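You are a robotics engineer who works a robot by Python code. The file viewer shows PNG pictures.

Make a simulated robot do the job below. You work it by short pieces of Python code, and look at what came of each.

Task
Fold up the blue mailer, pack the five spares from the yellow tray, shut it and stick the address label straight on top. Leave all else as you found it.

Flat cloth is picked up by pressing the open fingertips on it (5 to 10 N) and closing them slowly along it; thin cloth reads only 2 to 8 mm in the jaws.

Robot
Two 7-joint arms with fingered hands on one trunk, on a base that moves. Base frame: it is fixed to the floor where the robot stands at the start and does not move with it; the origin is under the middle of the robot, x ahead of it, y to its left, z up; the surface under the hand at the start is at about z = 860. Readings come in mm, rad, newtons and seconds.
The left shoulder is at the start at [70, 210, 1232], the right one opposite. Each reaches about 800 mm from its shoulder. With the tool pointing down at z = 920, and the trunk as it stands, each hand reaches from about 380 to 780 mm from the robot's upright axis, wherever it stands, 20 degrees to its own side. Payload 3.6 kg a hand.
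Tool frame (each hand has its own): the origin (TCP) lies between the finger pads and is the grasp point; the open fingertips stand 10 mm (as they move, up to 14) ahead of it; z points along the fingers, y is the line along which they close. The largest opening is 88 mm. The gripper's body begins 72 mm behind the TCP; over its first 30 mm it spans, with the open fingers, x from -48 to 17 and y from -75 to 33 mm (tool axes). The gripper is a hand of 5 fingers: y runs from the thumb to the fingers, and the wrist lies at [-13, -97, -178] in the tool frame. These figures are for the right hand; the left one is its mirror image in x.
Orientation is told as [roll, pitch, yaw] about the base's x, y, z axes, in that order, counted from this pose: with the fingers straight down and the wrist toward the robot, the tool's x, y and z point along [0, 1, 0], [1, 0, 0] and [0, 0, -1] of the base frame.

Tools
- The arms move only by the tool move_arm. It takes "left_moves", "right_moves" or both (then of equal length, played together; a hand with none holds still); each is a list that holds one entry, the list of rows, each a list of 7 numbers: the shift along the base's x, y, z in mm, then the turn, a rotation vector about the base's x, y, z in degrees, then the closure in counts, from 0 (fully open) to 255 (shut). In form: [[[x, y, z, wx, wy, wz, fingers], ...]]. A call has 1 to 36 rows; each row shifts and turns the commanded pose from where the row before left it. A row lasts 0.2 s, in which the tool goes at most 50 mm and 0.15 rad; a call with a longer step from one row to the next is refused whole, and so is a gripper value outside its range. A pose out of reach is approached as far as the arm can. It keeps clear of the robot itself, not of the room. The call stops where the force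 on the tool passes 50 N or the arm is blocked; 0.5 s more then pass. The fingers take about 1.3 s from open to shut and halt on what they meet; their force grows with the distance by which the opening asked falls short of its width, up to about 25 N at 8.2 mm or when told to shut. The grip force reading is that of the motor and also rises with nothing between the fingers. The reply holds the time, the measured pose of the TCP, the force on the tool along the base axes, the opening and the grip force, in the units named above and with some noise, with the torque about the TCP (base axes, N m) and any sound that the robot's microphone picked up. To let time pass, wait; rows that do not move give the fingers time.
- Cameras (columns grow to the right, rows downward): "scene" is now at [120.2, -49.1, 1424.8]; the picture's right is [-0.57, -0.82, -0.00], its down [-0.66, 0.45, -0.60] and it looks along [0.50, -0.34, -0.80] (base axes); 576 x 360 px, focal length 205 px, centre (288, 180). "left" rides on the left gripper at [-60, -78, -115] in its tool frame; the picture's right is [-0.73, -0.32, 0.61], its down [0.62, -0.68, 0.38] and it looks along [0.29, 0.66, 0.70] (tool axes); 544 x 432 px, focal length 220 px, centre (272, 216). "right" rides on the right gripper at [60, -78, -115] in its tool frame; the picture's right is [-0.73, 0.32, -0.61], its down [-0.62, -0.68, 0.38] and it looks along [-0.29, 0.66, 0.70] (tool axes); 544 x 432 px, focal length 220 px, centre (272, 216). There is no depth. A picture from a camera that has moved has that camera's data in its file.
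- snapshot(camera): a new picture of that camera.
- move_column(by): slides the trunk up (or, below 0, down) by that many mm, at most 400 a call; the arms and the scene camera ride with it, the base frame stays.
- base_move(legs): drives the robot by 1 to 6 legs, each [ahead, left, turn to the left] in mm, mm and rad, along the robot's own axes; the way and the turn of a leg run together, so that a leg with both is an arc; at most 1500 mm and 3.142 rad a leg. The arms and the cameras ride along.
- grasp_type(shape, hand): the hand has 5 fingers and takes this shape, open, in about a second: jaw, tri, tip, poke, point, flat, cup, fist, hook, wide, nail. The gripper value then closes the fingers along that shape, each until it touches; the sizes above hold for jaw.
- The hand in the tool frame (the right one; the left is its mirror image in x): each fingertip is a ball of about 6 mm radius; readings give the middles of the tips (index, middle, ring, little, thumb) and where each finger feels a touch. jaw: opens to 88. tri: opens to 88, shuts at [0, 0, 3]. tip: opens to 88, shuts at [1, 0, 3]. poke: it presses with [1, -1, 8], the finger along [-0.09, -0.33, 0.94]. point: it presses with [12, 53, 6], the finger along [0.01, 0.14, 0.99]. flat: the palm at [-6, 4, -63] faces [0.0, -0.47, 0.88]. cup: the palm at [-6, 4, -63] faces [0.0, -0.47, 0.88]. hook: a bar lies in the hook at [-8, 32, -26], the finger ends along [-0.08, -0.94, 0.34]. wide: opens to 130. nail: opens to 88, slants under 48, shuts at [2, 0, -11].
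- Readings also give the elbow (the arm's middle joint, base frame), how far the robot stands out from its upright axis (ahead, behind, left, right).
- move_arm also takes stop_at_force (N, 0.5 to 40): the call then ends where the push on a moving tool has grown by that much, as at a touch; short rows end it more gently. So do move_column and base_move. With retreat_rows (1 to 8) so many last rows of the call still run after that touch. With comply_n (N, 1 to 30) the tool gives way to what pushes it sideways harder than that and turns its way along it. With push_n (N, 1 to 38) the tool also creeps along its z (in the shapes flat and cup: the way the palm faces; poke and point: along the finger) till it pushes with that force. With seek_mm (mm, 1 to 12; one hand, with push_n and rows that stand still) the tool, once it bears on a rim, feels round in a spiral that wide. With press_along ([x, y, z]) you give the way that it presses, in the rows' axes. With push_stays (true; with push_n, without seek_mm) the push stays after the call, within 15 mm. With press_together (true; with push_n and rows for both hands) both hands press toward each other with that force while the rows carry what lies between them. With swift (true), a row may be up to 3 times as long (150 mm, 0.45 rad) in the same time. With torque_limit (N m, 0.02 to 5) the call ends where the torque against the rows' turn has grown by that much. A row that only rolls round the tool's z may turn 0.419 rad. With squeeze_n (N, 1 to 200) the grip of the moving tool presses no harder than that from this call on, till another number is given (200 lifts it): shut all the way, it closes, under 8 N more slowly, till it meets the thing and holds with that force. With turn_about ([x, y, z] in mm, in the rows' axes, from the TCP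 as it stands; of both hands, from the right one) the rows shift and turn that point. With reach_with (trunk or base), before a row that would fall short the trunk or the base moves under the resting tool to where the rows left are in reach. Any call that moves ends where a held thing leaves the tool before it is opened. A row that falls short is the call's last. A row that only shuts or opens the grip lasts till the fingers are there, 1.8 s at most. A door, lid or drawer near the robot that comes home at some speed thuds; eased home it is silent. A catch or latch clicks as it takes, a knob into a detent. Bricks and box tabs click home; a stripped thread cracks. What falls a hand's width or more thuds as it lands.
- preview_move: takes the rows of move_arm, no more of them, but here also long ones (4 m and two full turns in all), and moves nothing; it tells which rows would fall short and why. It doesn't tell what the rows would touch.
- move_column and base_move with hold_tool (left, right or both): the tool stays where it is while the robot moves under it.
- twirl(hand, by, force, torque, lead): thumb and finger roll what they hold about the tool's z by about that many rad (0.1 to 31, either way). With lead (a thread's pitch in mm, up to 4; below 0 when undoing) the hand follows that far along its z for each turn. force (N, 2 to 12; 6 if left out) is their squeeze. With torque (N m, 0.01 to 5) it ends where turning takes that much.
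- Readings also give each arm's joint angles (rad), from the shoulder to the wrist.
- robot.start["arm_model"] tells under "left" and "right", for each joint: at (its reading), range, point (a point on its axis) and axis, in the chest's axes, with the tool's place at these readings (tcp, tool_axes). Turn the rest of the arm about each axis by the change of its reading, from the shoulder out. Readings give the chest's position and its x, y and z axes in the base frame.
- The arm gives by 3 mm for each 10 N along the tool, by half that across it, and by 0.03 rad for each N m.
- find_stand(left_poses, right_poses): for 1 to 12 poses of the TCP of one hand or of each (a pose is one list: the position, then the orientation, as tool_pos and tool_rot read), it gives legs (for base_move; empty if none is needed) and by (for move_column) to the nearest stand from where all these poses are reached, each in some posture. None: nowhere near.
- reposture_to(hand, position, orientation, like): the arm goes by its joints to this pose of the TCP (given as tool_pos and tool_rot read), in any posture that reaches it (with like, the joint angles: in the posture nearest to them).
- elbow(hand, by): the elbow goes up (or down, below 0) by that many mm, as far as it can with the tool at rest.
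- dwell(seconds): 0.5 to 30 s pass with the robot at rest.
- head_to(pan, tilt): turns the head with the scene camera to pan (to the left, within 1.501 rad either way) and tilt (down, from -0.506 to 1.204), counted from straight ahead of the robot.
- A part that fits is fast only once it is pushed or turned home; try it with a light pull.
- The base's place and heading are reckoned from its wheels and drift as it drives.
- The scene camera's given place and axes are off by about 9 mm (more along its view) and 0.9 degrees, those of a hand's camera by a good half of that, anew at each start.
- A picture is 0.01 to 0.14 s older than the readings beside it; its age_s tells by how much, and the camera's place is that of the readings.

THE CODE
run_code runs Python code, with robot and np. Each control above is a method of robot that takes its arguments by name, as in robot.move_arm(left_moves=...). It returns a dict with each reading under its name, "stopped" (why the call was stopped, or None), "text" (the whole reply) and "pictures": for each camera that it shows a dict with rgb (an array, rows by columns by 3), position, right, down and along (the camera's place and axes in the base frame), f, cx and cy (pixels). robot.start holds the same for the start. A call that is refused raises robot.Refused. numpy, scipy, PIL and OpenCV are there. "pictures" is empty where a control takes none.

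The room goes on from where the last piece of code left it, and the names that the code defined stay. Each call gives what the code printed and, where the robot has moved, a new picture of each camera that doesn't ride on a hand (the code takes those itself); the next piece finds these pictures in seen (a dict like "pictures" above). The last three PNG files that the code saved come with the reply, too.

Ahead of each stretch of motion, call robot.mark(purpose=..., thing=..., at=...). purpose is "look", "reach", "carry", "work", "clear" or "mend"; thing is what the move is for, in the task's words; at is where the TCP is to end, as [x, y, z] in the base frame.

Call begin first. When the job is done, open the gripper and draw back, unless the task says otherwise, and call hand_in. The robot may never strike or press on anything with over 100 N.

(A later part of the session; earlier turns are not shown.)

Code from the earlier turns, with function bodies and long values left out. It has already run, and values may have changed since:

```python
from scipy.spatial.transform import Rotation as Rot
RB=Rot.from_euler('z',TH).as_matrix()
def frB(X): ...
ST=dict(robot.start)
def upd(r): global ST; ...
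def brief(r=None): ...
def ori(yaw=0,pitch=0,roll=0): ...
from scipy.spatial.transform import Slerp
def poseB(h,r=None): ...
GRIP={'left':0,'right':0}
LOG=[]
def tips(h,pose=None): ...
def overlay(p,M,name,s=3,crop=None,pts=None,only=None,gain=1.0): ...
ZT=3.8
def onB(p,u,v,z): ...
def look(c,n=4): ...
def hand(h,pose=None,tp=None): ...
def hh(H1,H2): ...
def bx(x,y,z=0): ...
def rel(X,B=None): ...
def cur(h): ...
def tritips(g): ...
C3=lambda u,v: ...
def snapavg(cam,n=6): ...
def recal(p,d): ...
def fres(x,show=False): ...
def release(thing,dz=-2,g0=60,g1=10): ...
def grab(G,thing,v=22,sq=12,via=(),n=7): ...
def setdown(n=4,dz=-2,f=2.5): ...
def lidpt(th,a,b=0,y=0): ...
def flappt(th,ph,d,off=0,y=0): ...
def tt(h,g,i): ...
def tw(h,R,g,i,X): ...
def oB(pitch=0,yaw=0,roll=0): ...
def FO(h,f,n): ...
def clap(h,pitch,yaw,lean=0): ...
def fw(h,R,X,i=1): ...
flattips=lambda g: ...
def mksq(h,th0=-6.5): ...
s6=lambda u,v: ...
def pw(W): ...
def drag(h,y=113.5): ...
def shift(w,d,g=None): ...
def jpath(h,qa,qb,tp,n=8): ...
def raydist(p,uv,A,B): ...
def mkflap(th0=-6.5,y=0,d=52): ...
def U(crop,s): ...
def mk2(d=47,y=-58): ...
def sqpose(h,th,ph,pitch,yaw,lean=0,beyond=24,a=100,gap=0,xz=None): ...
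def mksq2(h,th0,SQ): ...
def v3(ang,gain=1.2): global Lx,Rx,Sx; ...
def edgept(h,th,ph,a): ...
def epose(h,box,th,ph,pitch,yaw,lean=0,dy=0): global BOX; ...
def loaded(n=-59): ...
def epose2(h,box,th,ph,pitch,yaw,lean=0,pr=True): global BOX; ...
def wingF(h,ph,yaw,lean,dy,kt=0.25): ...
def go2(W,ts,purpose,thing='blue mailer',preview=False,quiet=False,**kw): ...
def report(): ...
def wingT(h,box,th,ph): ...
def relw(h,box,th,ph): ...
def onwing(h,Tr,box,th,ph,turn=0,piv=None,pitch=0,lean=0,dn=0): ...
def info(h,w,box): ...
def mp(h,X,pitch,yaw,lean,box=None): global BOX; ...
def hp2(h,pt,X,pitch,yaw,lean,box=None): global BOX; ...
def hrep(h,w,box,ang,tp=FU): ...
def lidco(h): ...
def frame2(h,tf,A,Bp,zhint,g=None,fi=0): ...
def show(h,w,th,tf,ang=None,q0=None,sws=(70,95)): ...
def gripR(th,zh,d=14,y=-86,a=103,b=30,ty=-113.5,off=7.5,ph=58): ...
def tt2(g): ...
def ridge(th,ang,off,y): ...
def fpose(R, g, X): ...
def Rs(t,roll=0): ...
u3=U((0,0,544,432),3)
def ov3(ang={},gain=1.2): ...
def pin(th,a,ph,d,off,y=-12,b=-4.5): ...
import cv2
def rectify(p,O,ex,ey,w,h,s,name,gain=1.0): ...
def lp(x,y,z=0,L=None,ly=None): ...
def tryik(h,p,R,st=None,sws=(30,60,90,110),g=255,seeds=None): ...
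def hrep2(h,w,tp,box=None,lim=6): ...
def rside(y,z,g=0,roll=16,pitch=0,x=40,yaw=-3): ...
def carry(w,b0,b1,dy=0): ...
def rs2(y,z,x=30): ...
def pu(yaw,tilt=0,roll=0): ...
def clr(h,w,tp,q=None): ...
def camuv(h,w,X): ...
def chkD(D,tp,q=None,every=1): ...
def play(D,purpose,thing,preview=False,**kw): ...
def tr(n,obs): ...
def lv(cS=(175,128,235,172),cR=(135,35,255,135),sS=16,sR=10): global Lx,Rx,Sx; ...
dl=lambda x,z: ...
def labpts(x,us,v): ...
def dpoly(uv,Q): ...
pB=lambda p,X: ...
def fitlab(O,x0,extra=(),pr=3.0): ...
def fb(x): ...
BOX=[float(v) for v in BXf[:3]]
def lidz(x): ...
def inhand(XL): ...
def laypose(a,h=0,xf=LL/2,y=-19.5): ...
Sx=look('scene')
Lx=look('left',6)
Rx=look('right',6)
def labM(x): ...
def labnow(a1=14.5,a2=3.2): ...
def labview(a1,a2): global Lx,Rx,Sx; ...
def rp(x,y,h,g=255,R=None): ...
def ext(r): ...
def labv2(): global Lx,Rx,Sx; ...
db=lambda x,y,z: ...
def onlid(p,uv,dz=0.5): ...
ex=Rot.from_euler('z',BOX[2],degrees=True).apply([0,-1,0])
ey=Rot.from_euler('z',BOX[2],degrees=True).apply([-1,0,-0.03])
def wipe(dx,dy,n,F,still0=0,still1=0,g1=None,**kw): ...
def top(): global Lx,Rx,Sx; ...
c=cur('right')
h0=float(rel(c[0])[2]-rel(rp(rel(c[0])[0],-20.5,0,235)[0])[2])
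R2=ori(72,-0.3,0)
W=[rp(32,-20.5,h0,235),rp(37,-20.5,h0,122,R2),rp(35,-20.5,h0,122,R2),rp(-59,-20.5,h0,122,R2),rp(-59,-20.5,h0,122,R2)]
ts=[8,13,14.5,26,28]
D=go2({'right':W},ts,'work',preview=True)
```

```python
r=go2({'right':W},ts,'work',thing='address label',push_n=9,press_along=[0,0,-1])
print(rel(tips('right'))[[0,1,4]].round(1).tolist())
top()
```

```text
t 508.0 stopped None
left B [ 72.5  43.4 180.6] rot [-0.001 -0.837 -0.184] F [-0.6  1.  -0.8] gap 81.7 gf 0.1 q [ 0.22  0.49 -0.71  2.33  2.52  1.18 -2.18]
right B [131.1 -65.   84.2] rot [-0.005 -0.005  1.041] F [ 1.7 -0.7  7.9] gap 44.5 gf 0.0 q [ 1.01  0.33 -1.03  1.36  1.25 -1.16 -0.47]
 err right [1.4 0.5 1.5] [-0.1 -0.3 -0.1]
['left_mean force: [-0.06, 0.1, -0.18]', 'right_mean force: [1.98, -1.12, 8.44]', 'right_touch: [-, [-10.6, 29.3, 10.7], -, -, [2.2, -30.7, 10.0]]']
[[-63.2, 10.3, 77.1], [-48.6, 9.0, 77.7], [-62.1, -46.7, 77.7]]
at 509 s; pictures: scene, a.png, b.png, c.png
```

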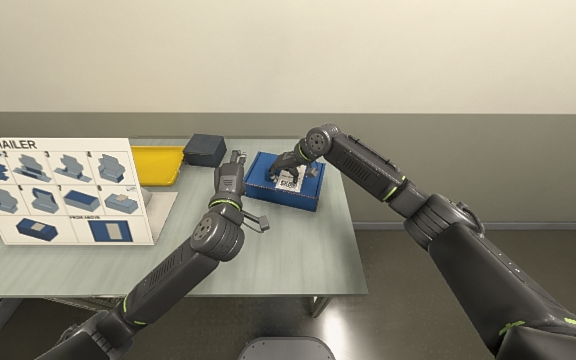

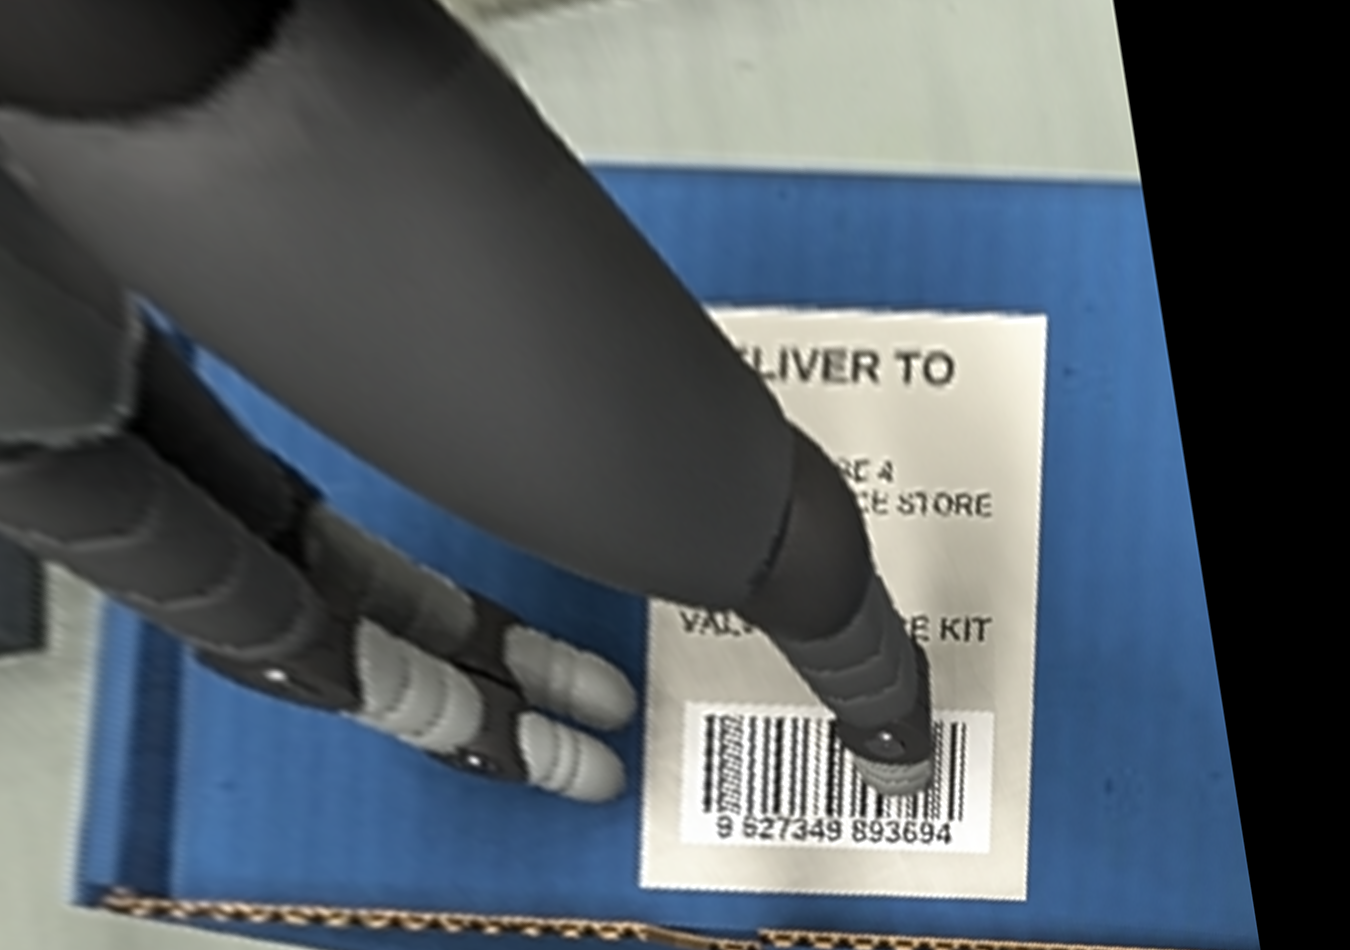

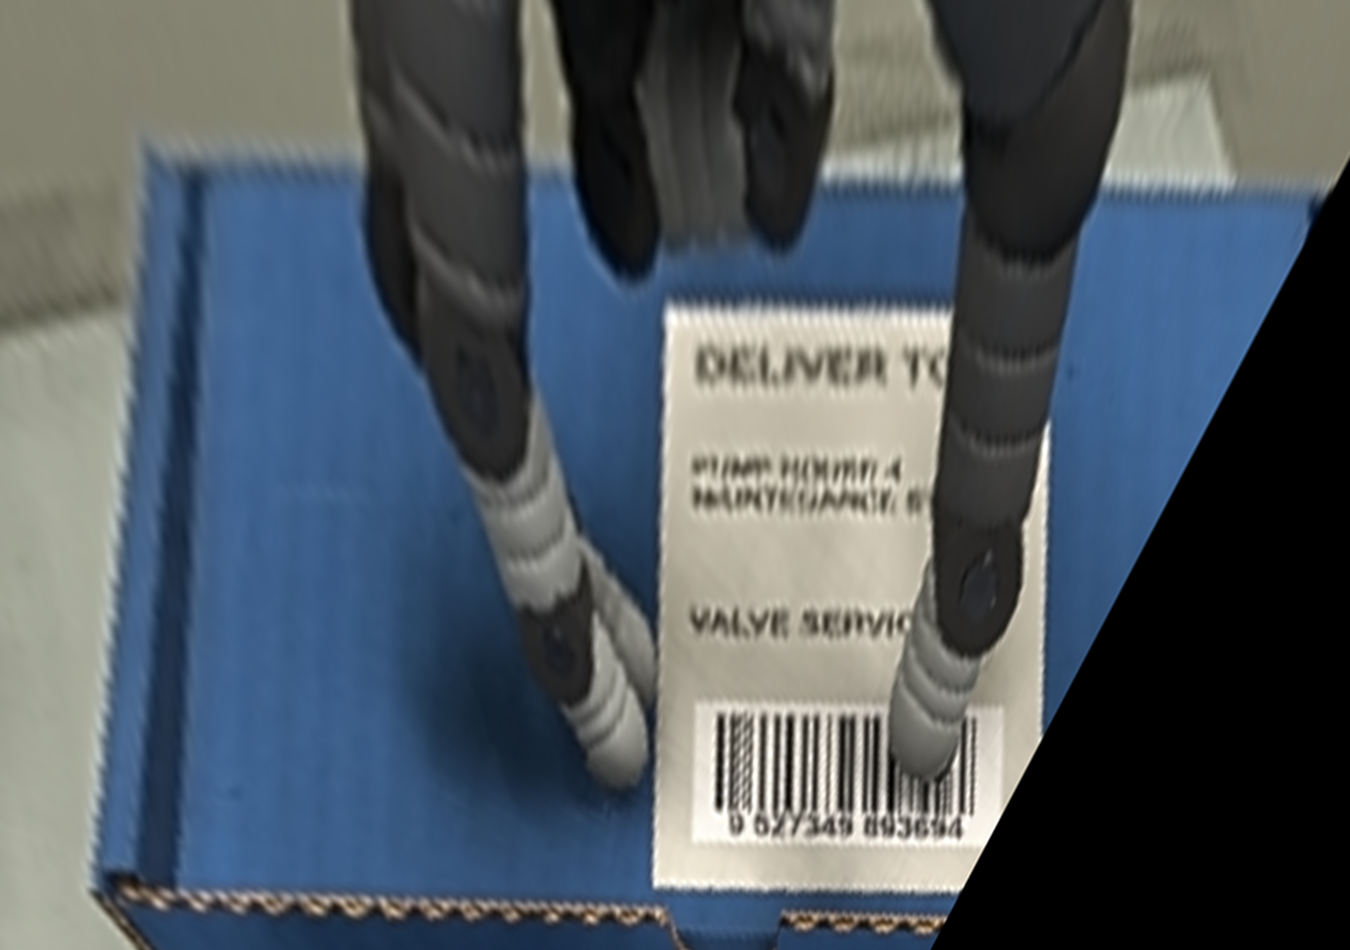

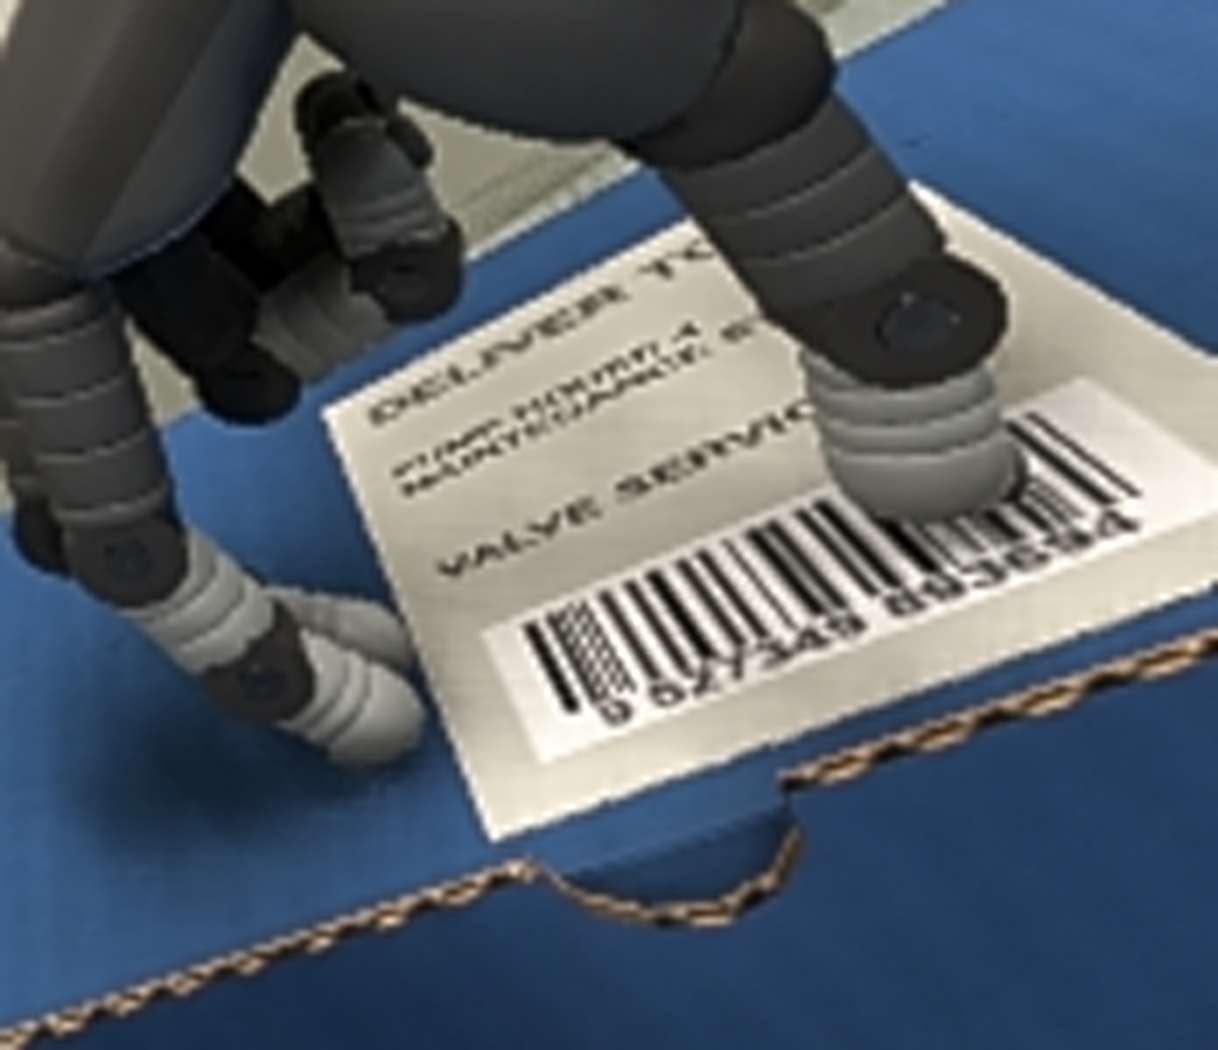

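```python
cN=bx(-25.3,-33.6)-Rot.from_euler('z',BOX[2]-2.6,degrees=True).apply([-11.6,-20.1,0]);BOX=[float(cN[0]),float(cN[1]),BOX[2]-2.6];print(BOX)
ex=Rot.from_euler('z',BOX[2],degrees=True).apply([0,-1,0]);ey=Rot.from_euler('z',BOX[2],degrees=True).apply([-1,0,-0.03])
R2=ori(71,0.3,0);c=cur('right');print(rel(c[0]))
W=[(c[0]+[0,0,7],c[1],122),rp(-57,-20.5,7,122,R2),rp(-58,-21.5,3,122,R2)]
print(rel(tritips(122)@W[-1][1].T+W[-1][0])[[0,1,4]].round(1).tolist())
r=go2({'right':W},[1.7,3.6,5],'mend',thing='address label')
r=wipe(93,0,11,7,still0=4,still1=2)
top()
```

```text
[176.37527492245346, -69.75811673008431, -15.31553639889898]
[-44.89105924  -7.31141606  80.4       ]
[[-62.4, 7.7, 79.6], [-49.4, 7.1, 79.1], [-60.1, -50.4, 80.7]]
t 510.5 stopped None
left B [ 72.6  43.6 180.5] rot [-0.001 -0.837 -0.184] F [-0.6 -0.2  0.7] gap 81.7 gf 0.1 q [ 0.22  0.49 -0.71  2.33  2.52  1.18 -2.18]
right B [114.5 -75.9  83.9] rot [-1.000e-03  7.000e-03  1.024e+00] F [2.1 0.9 4.7] gap 45.9 gf 0.0 q [ 0.98  0.39 -1.03  1.47  1.23 -1.17 -0.4 ]
 err right [-0.2 -1.3 -2.4] [-0.1 -0.  -0. ]
['right_touch: [-, [-10.9, 28.1, 9.1], -, -, -]']
t 514.5 stopped None
left B [ 72.1  43.6 180.8] rot [-0.001 -0.837 -0.184] F [ 0.1 -0.2  0.7] gap 81.7 gf 0.0 q [ 0.22  0.49 -0.71  2.33  2.52  1.18 -2.18]
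right B [202.4 -99.5  88. ] rot [0.003 0.004 1.031] F [-3.3  1.4  6.5] gap 45.3 gf 0.1 q [ 1.13  0.2  -0.96  0.9   1.36 -1.19 -0.79]
['left_mean force: [-0.16, 0.03, 0.27]', 'right_mean force: [-2.39, 1.17, 7.67]', 'right_touch: [-, [-9.2, 27.8, 10.1], -, -, -]']
[[26.7, 7.6, 80.7], [42.4, 7.4, 80.6], [31.2, -52.6, 81.9]]
at 516 s; pictures: scene, a.png, b.png, c.png
```

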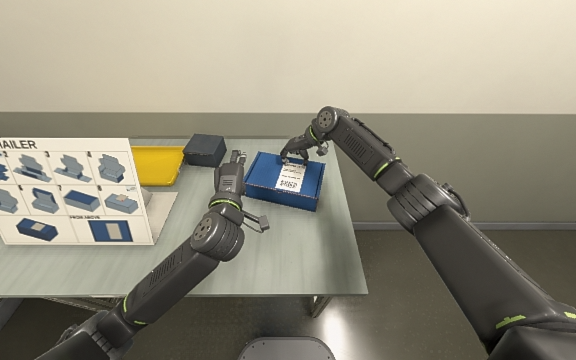

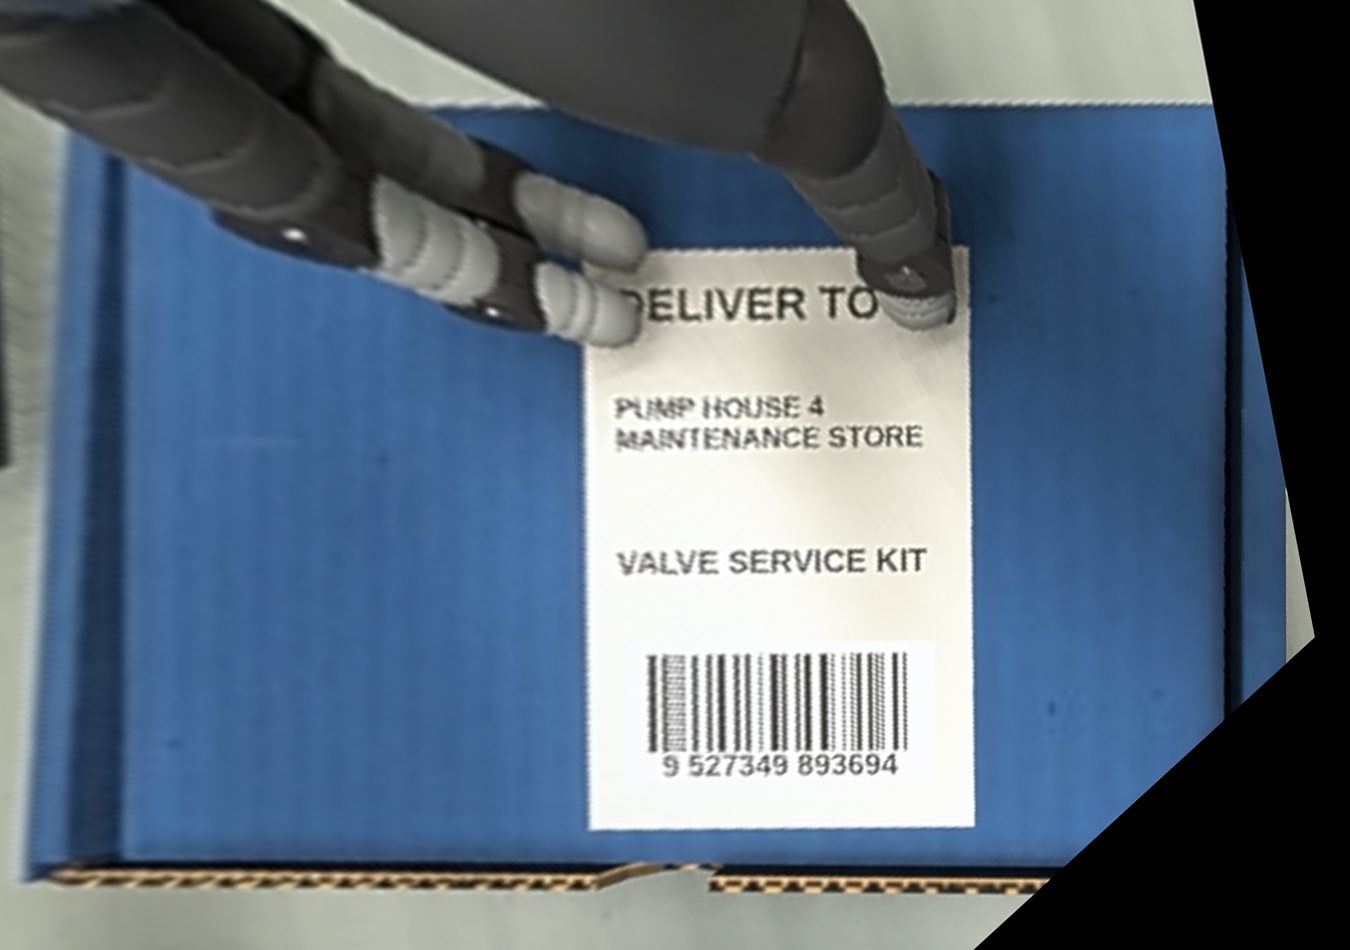

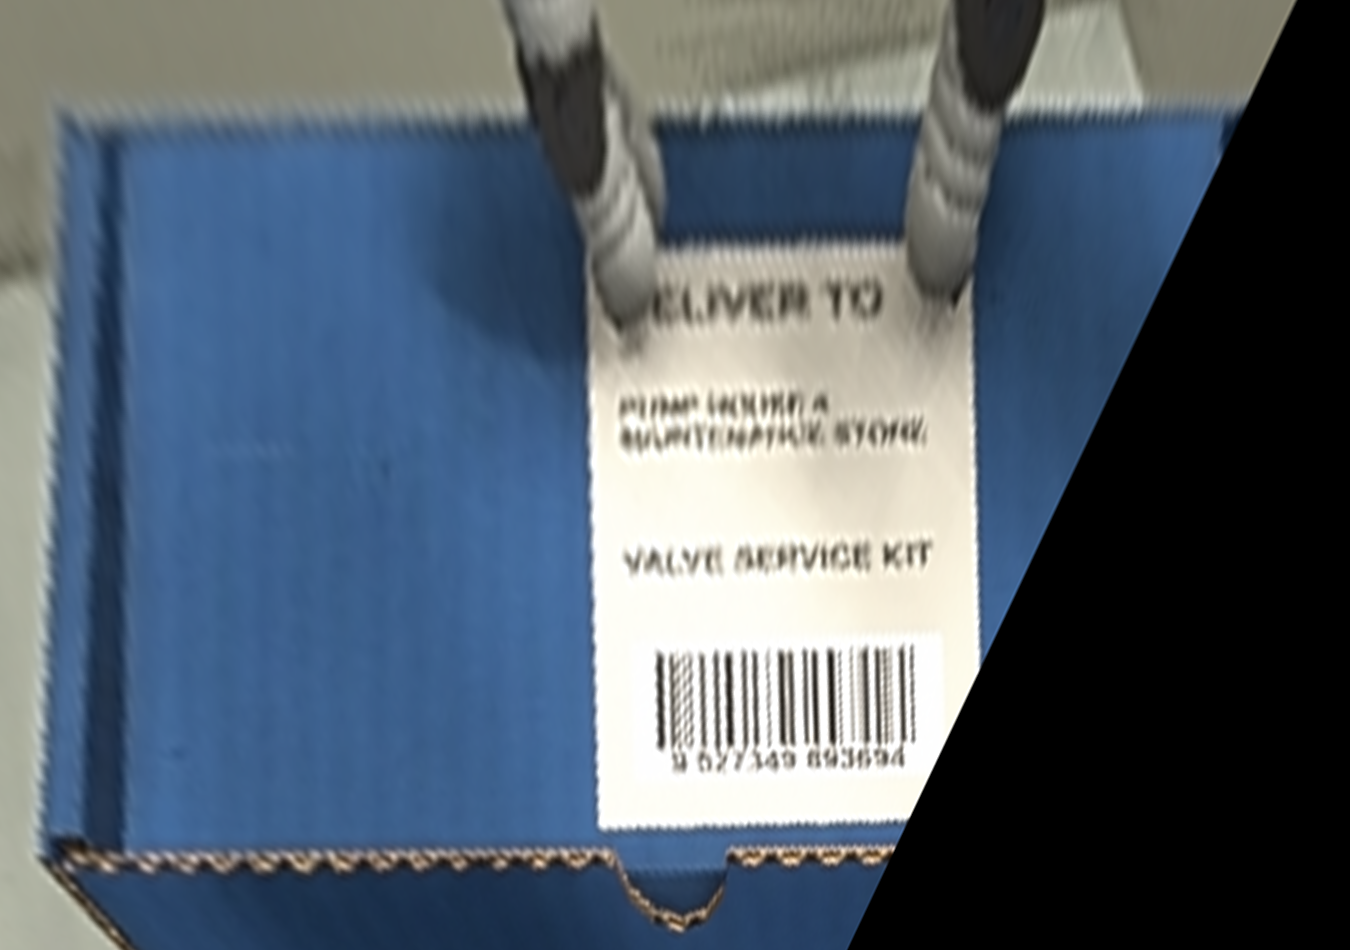

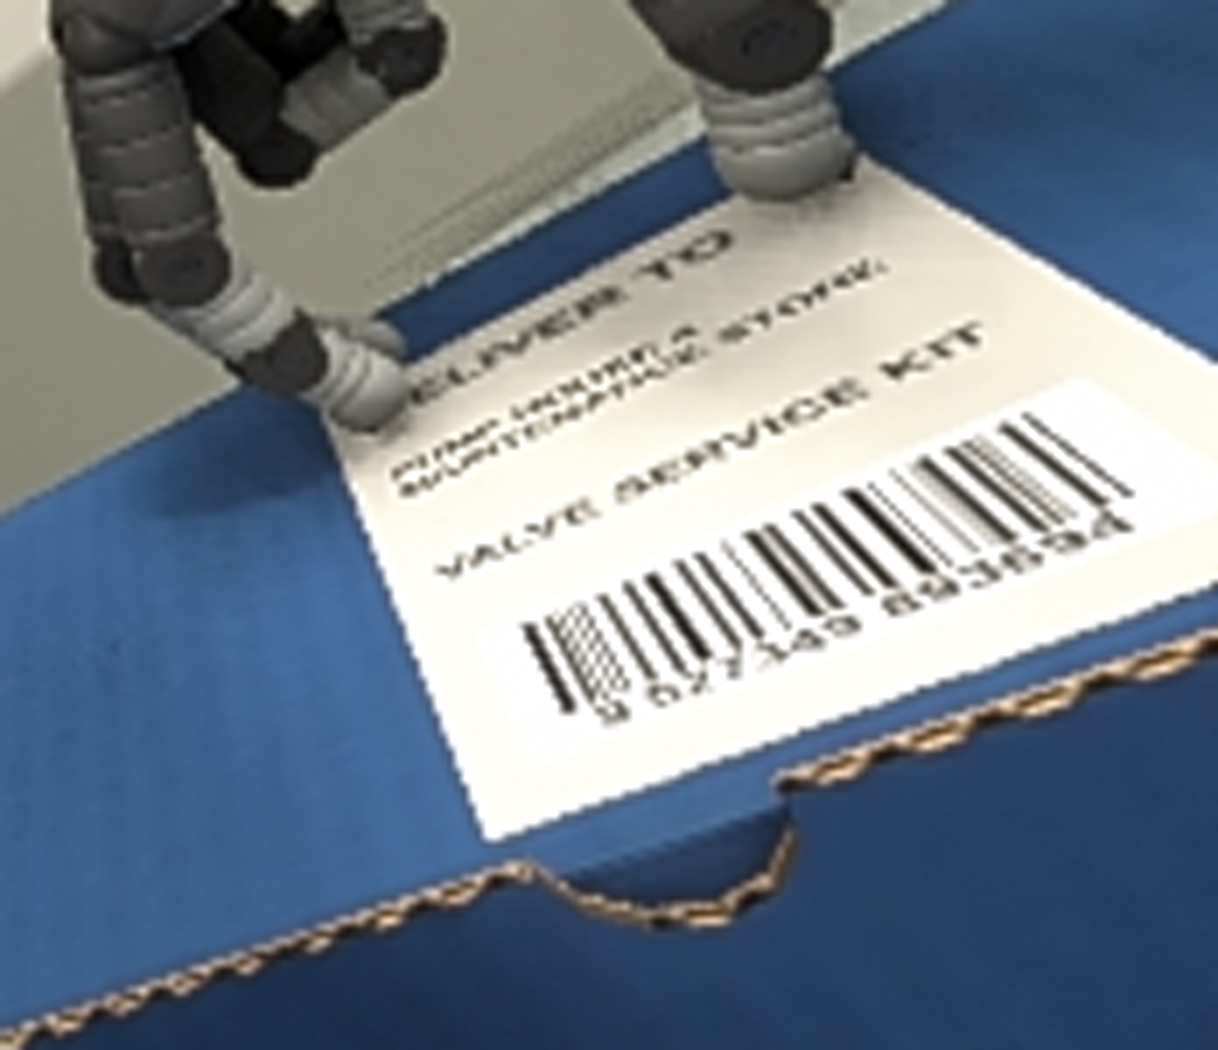

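```python
c=cur('right');Re=ori(40,-14,0);sle=Slerp([0,1],Rot.from_matrix([c[1],Re]))
W=[(c[0]+[0,0,22],c[1],110),(bx(-15,-65,165),sle(.45).as_matrix(),50),(bx(-85,-135,205),Re,0)]
go2({'right':W},[2.5,6.5,11],'clear',preview=True)
r=go2({'right':W},[2.5,6.5,11],'clear',thing='address label')
Sx=look('scene',6);Lx=look('left',4);Rx=look('right',4)
overlay(Sx,None,'a.png',6,(110,110,370,270));overlay(Lx,None,'b.png',3);overlay(Rx,None,'c.png',3)
```

```text
every row is in reach
t 521.2 stopped None
left B [ 72.1  41.5 181.3] rot [ 0.001 -0.836 -0.184] F [-0.2 -0.5 -0.9] gap 81.7 gf 0.0 q [ 0.22  0.49 -0.71  2.33  2.52  1.18 -2.18]
right B [  61.7 -181.5  205.4] rot [ 0.005 -0.239  0.477] F [-0.1 -0.4  0.1] gap 82.1 gf 0.0 q [ 0.86  0.87 -0.79  2.18  0.98 -1.14  0.39]
 err right [ 3.  -4.  -3.4] [ 0.   0.4 -0.3]
[]
at 523 s; pictures: scene, a.png, b.png, c.png
```

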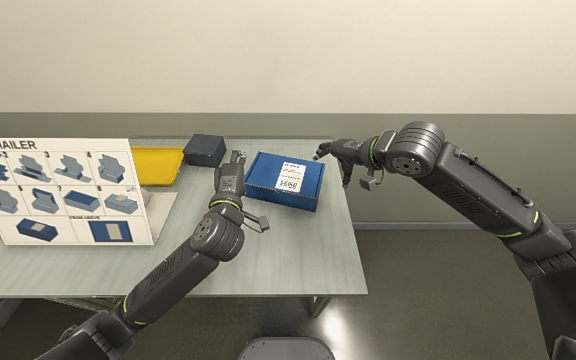

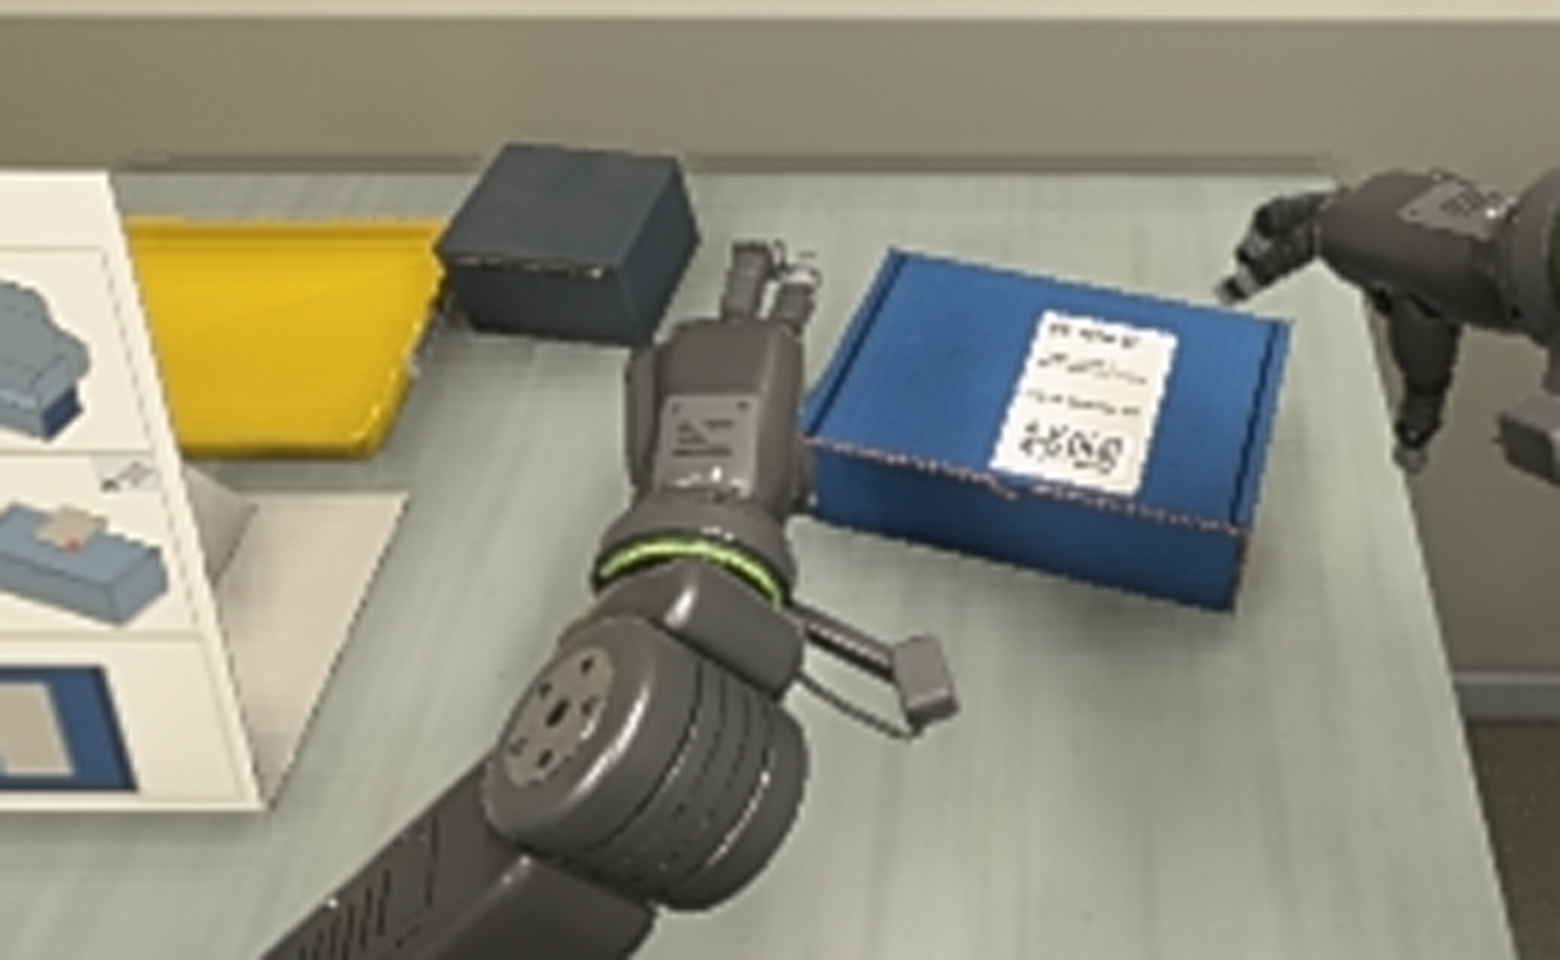

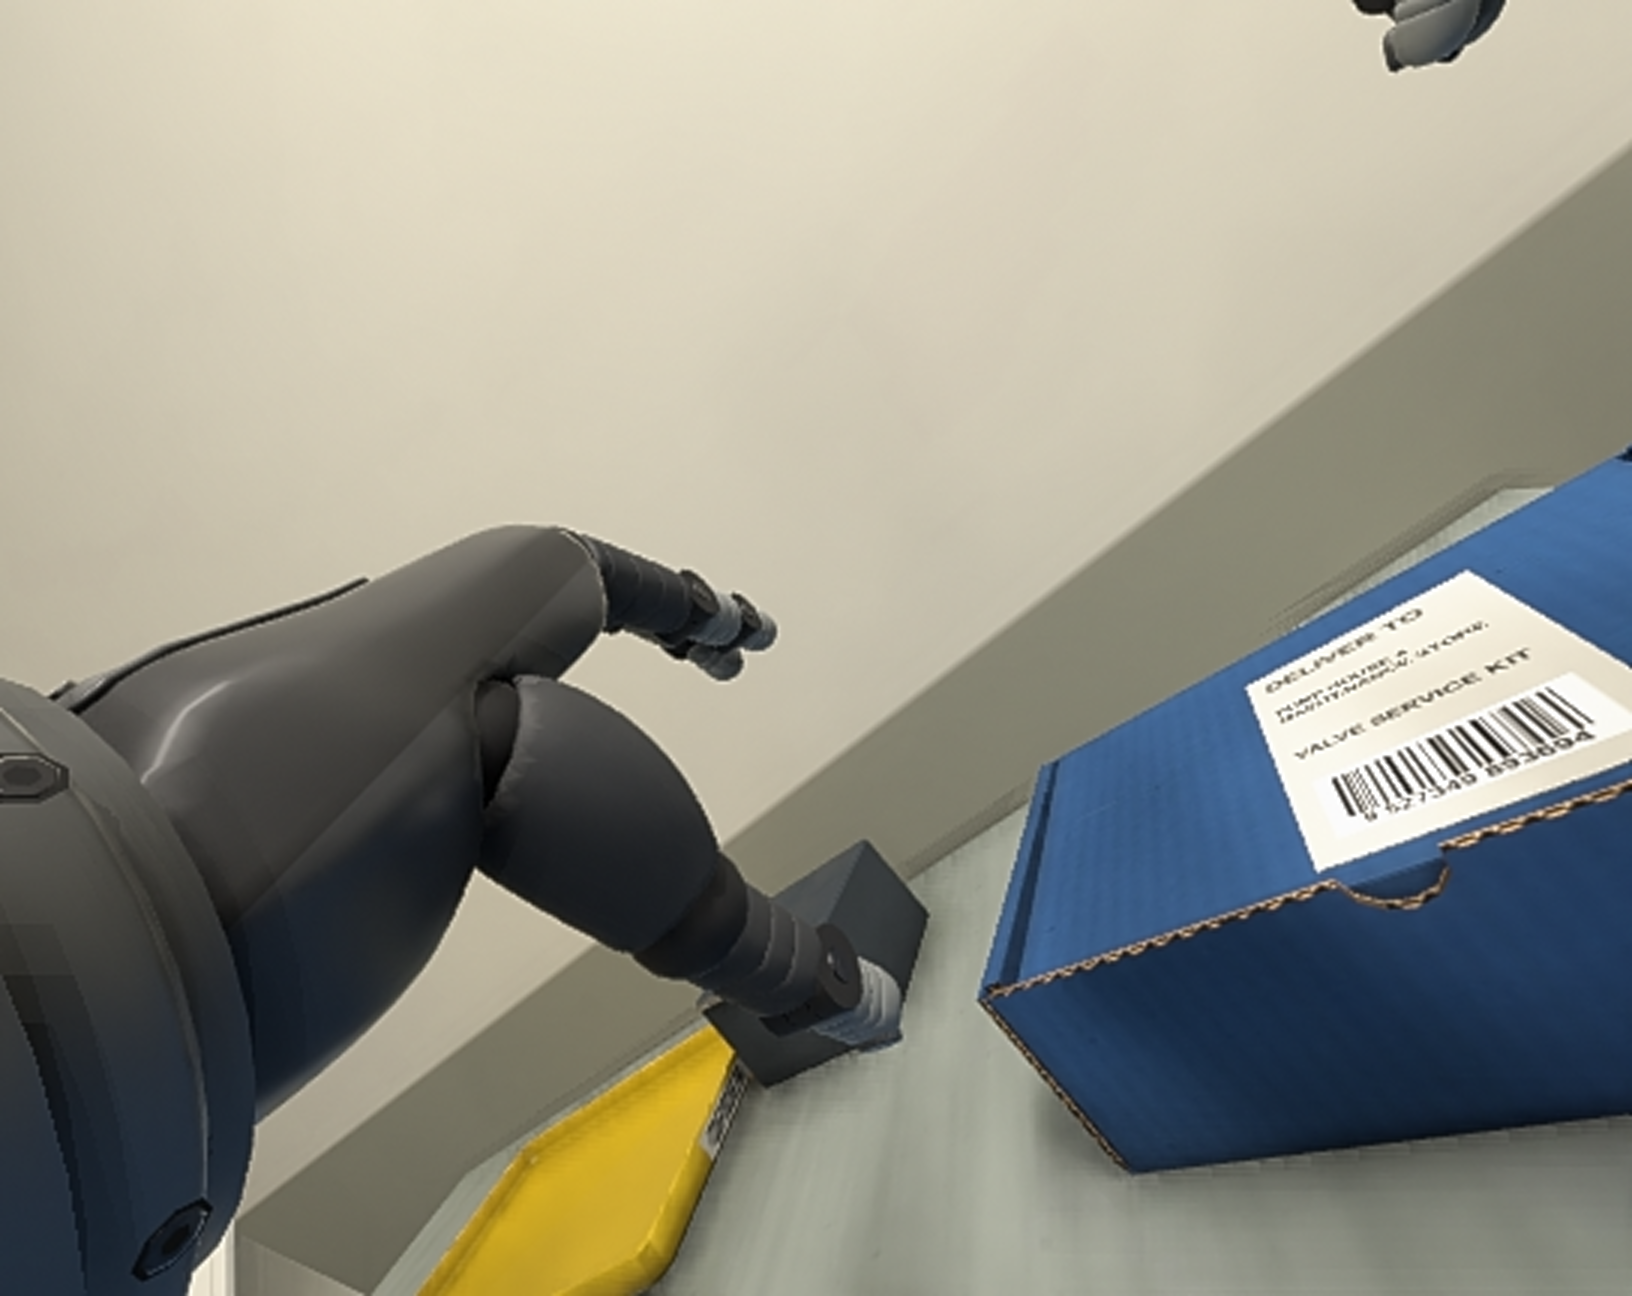

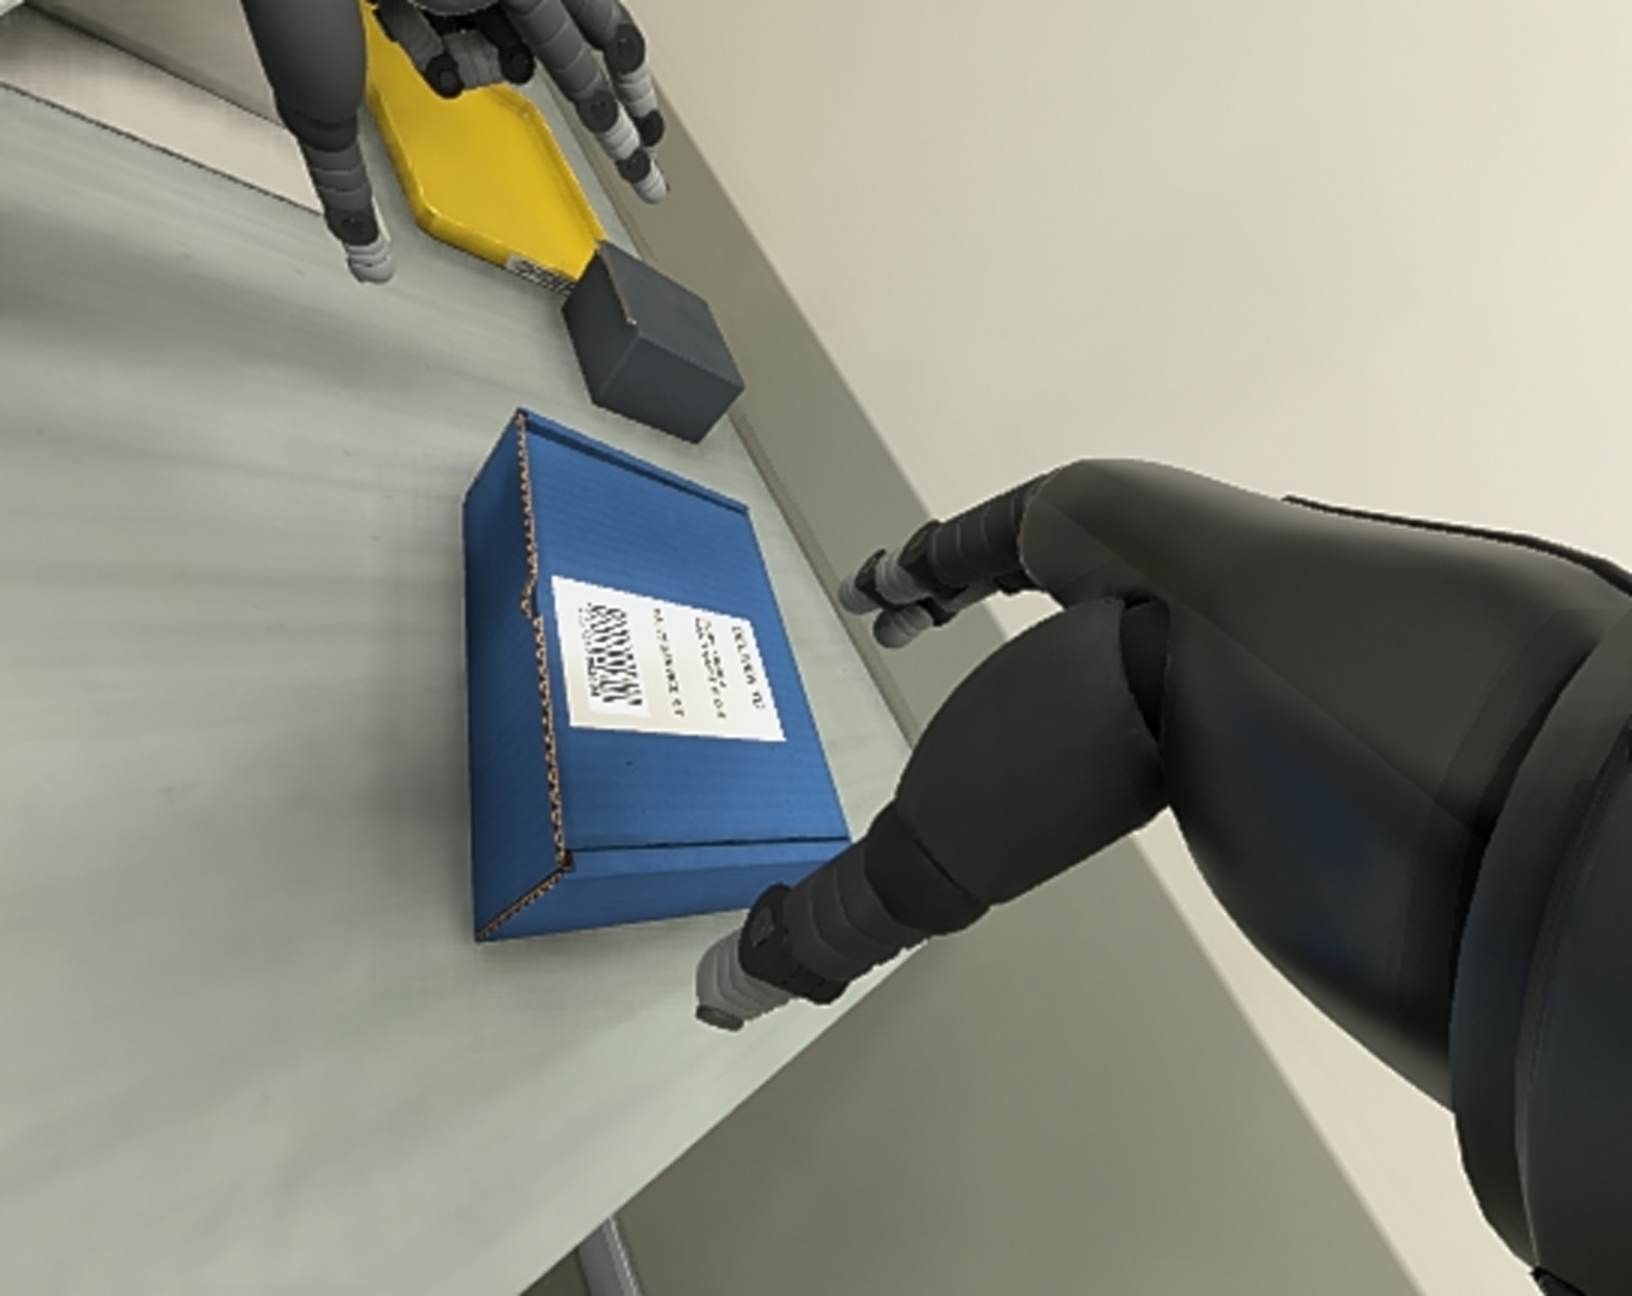

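```python
R0=Rx;r=upd(robot.dwell(seconds=4));Rx=look('right',6);Lx=look('left',4)
im=rectify(Rx,bx(95,135,lidz(75)+0.6),ex,ey,270,190,5,'a.png');im0=rectify(R0,bx(95,135,lidz(75)+0.6),ex,ey,270,190,5,None)
def lab_of(im):
    m=((im[...,0]>170)&(im[...,2]>150)).astype(np.uint8);m[:150]=0;m[845:]=0;m[:,:400]=0;m[:,1100:]=0
    cs=cv2.findContours(m,cv2.RETR_EXTERNAL,cv2.CHAIN_APPROX_NONE)[0];(u,v),(a,b),t=cv2.minAreaRect(max(cs,key=cv2.contourArea));return round(95-v/5,1),round(135-u/5,1),round(a/5,1),round(b/5,1),round((t+45)%90-45,2)
print(lab_of(im0),lab_of(im))
g=im.astype(float);bl=(g[...,2]-g[...,0])>35
us_=np.arange(200,1150,25);vb=[np.argmax(bl[40:200,u])+40 for u in us_];k=np.polyfit(us_,vb,1);print('lid back edge angle',np.degrees(k[0]).round(2),'x',(95-np.polyval(k,780)/5).round(1))
print({h:clr(h,cur(h),tritips(0),np.array(ST[h+'_joint angles'])) for h in('left','right')})
overlay(Lx,None,'b.png',5,(310,130,544,400))
```

```text
(-11.0, -23.6, 115.6, 76.8, -0.33) (-11.1, -23.6, 115.6, 77.0, -0.45)
lid back edge angle -0.22 x 72.9
{'left': {'card': 195, 'disp': 244, 'foot': 195, 'tab': 89, 'box': 96}, 'right': {'card': 439, 'disp': 393, 'foot': 487, 'tab': 184, 'box': 121}}
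at 530 s; pictures: scene, a.png, b.png
```

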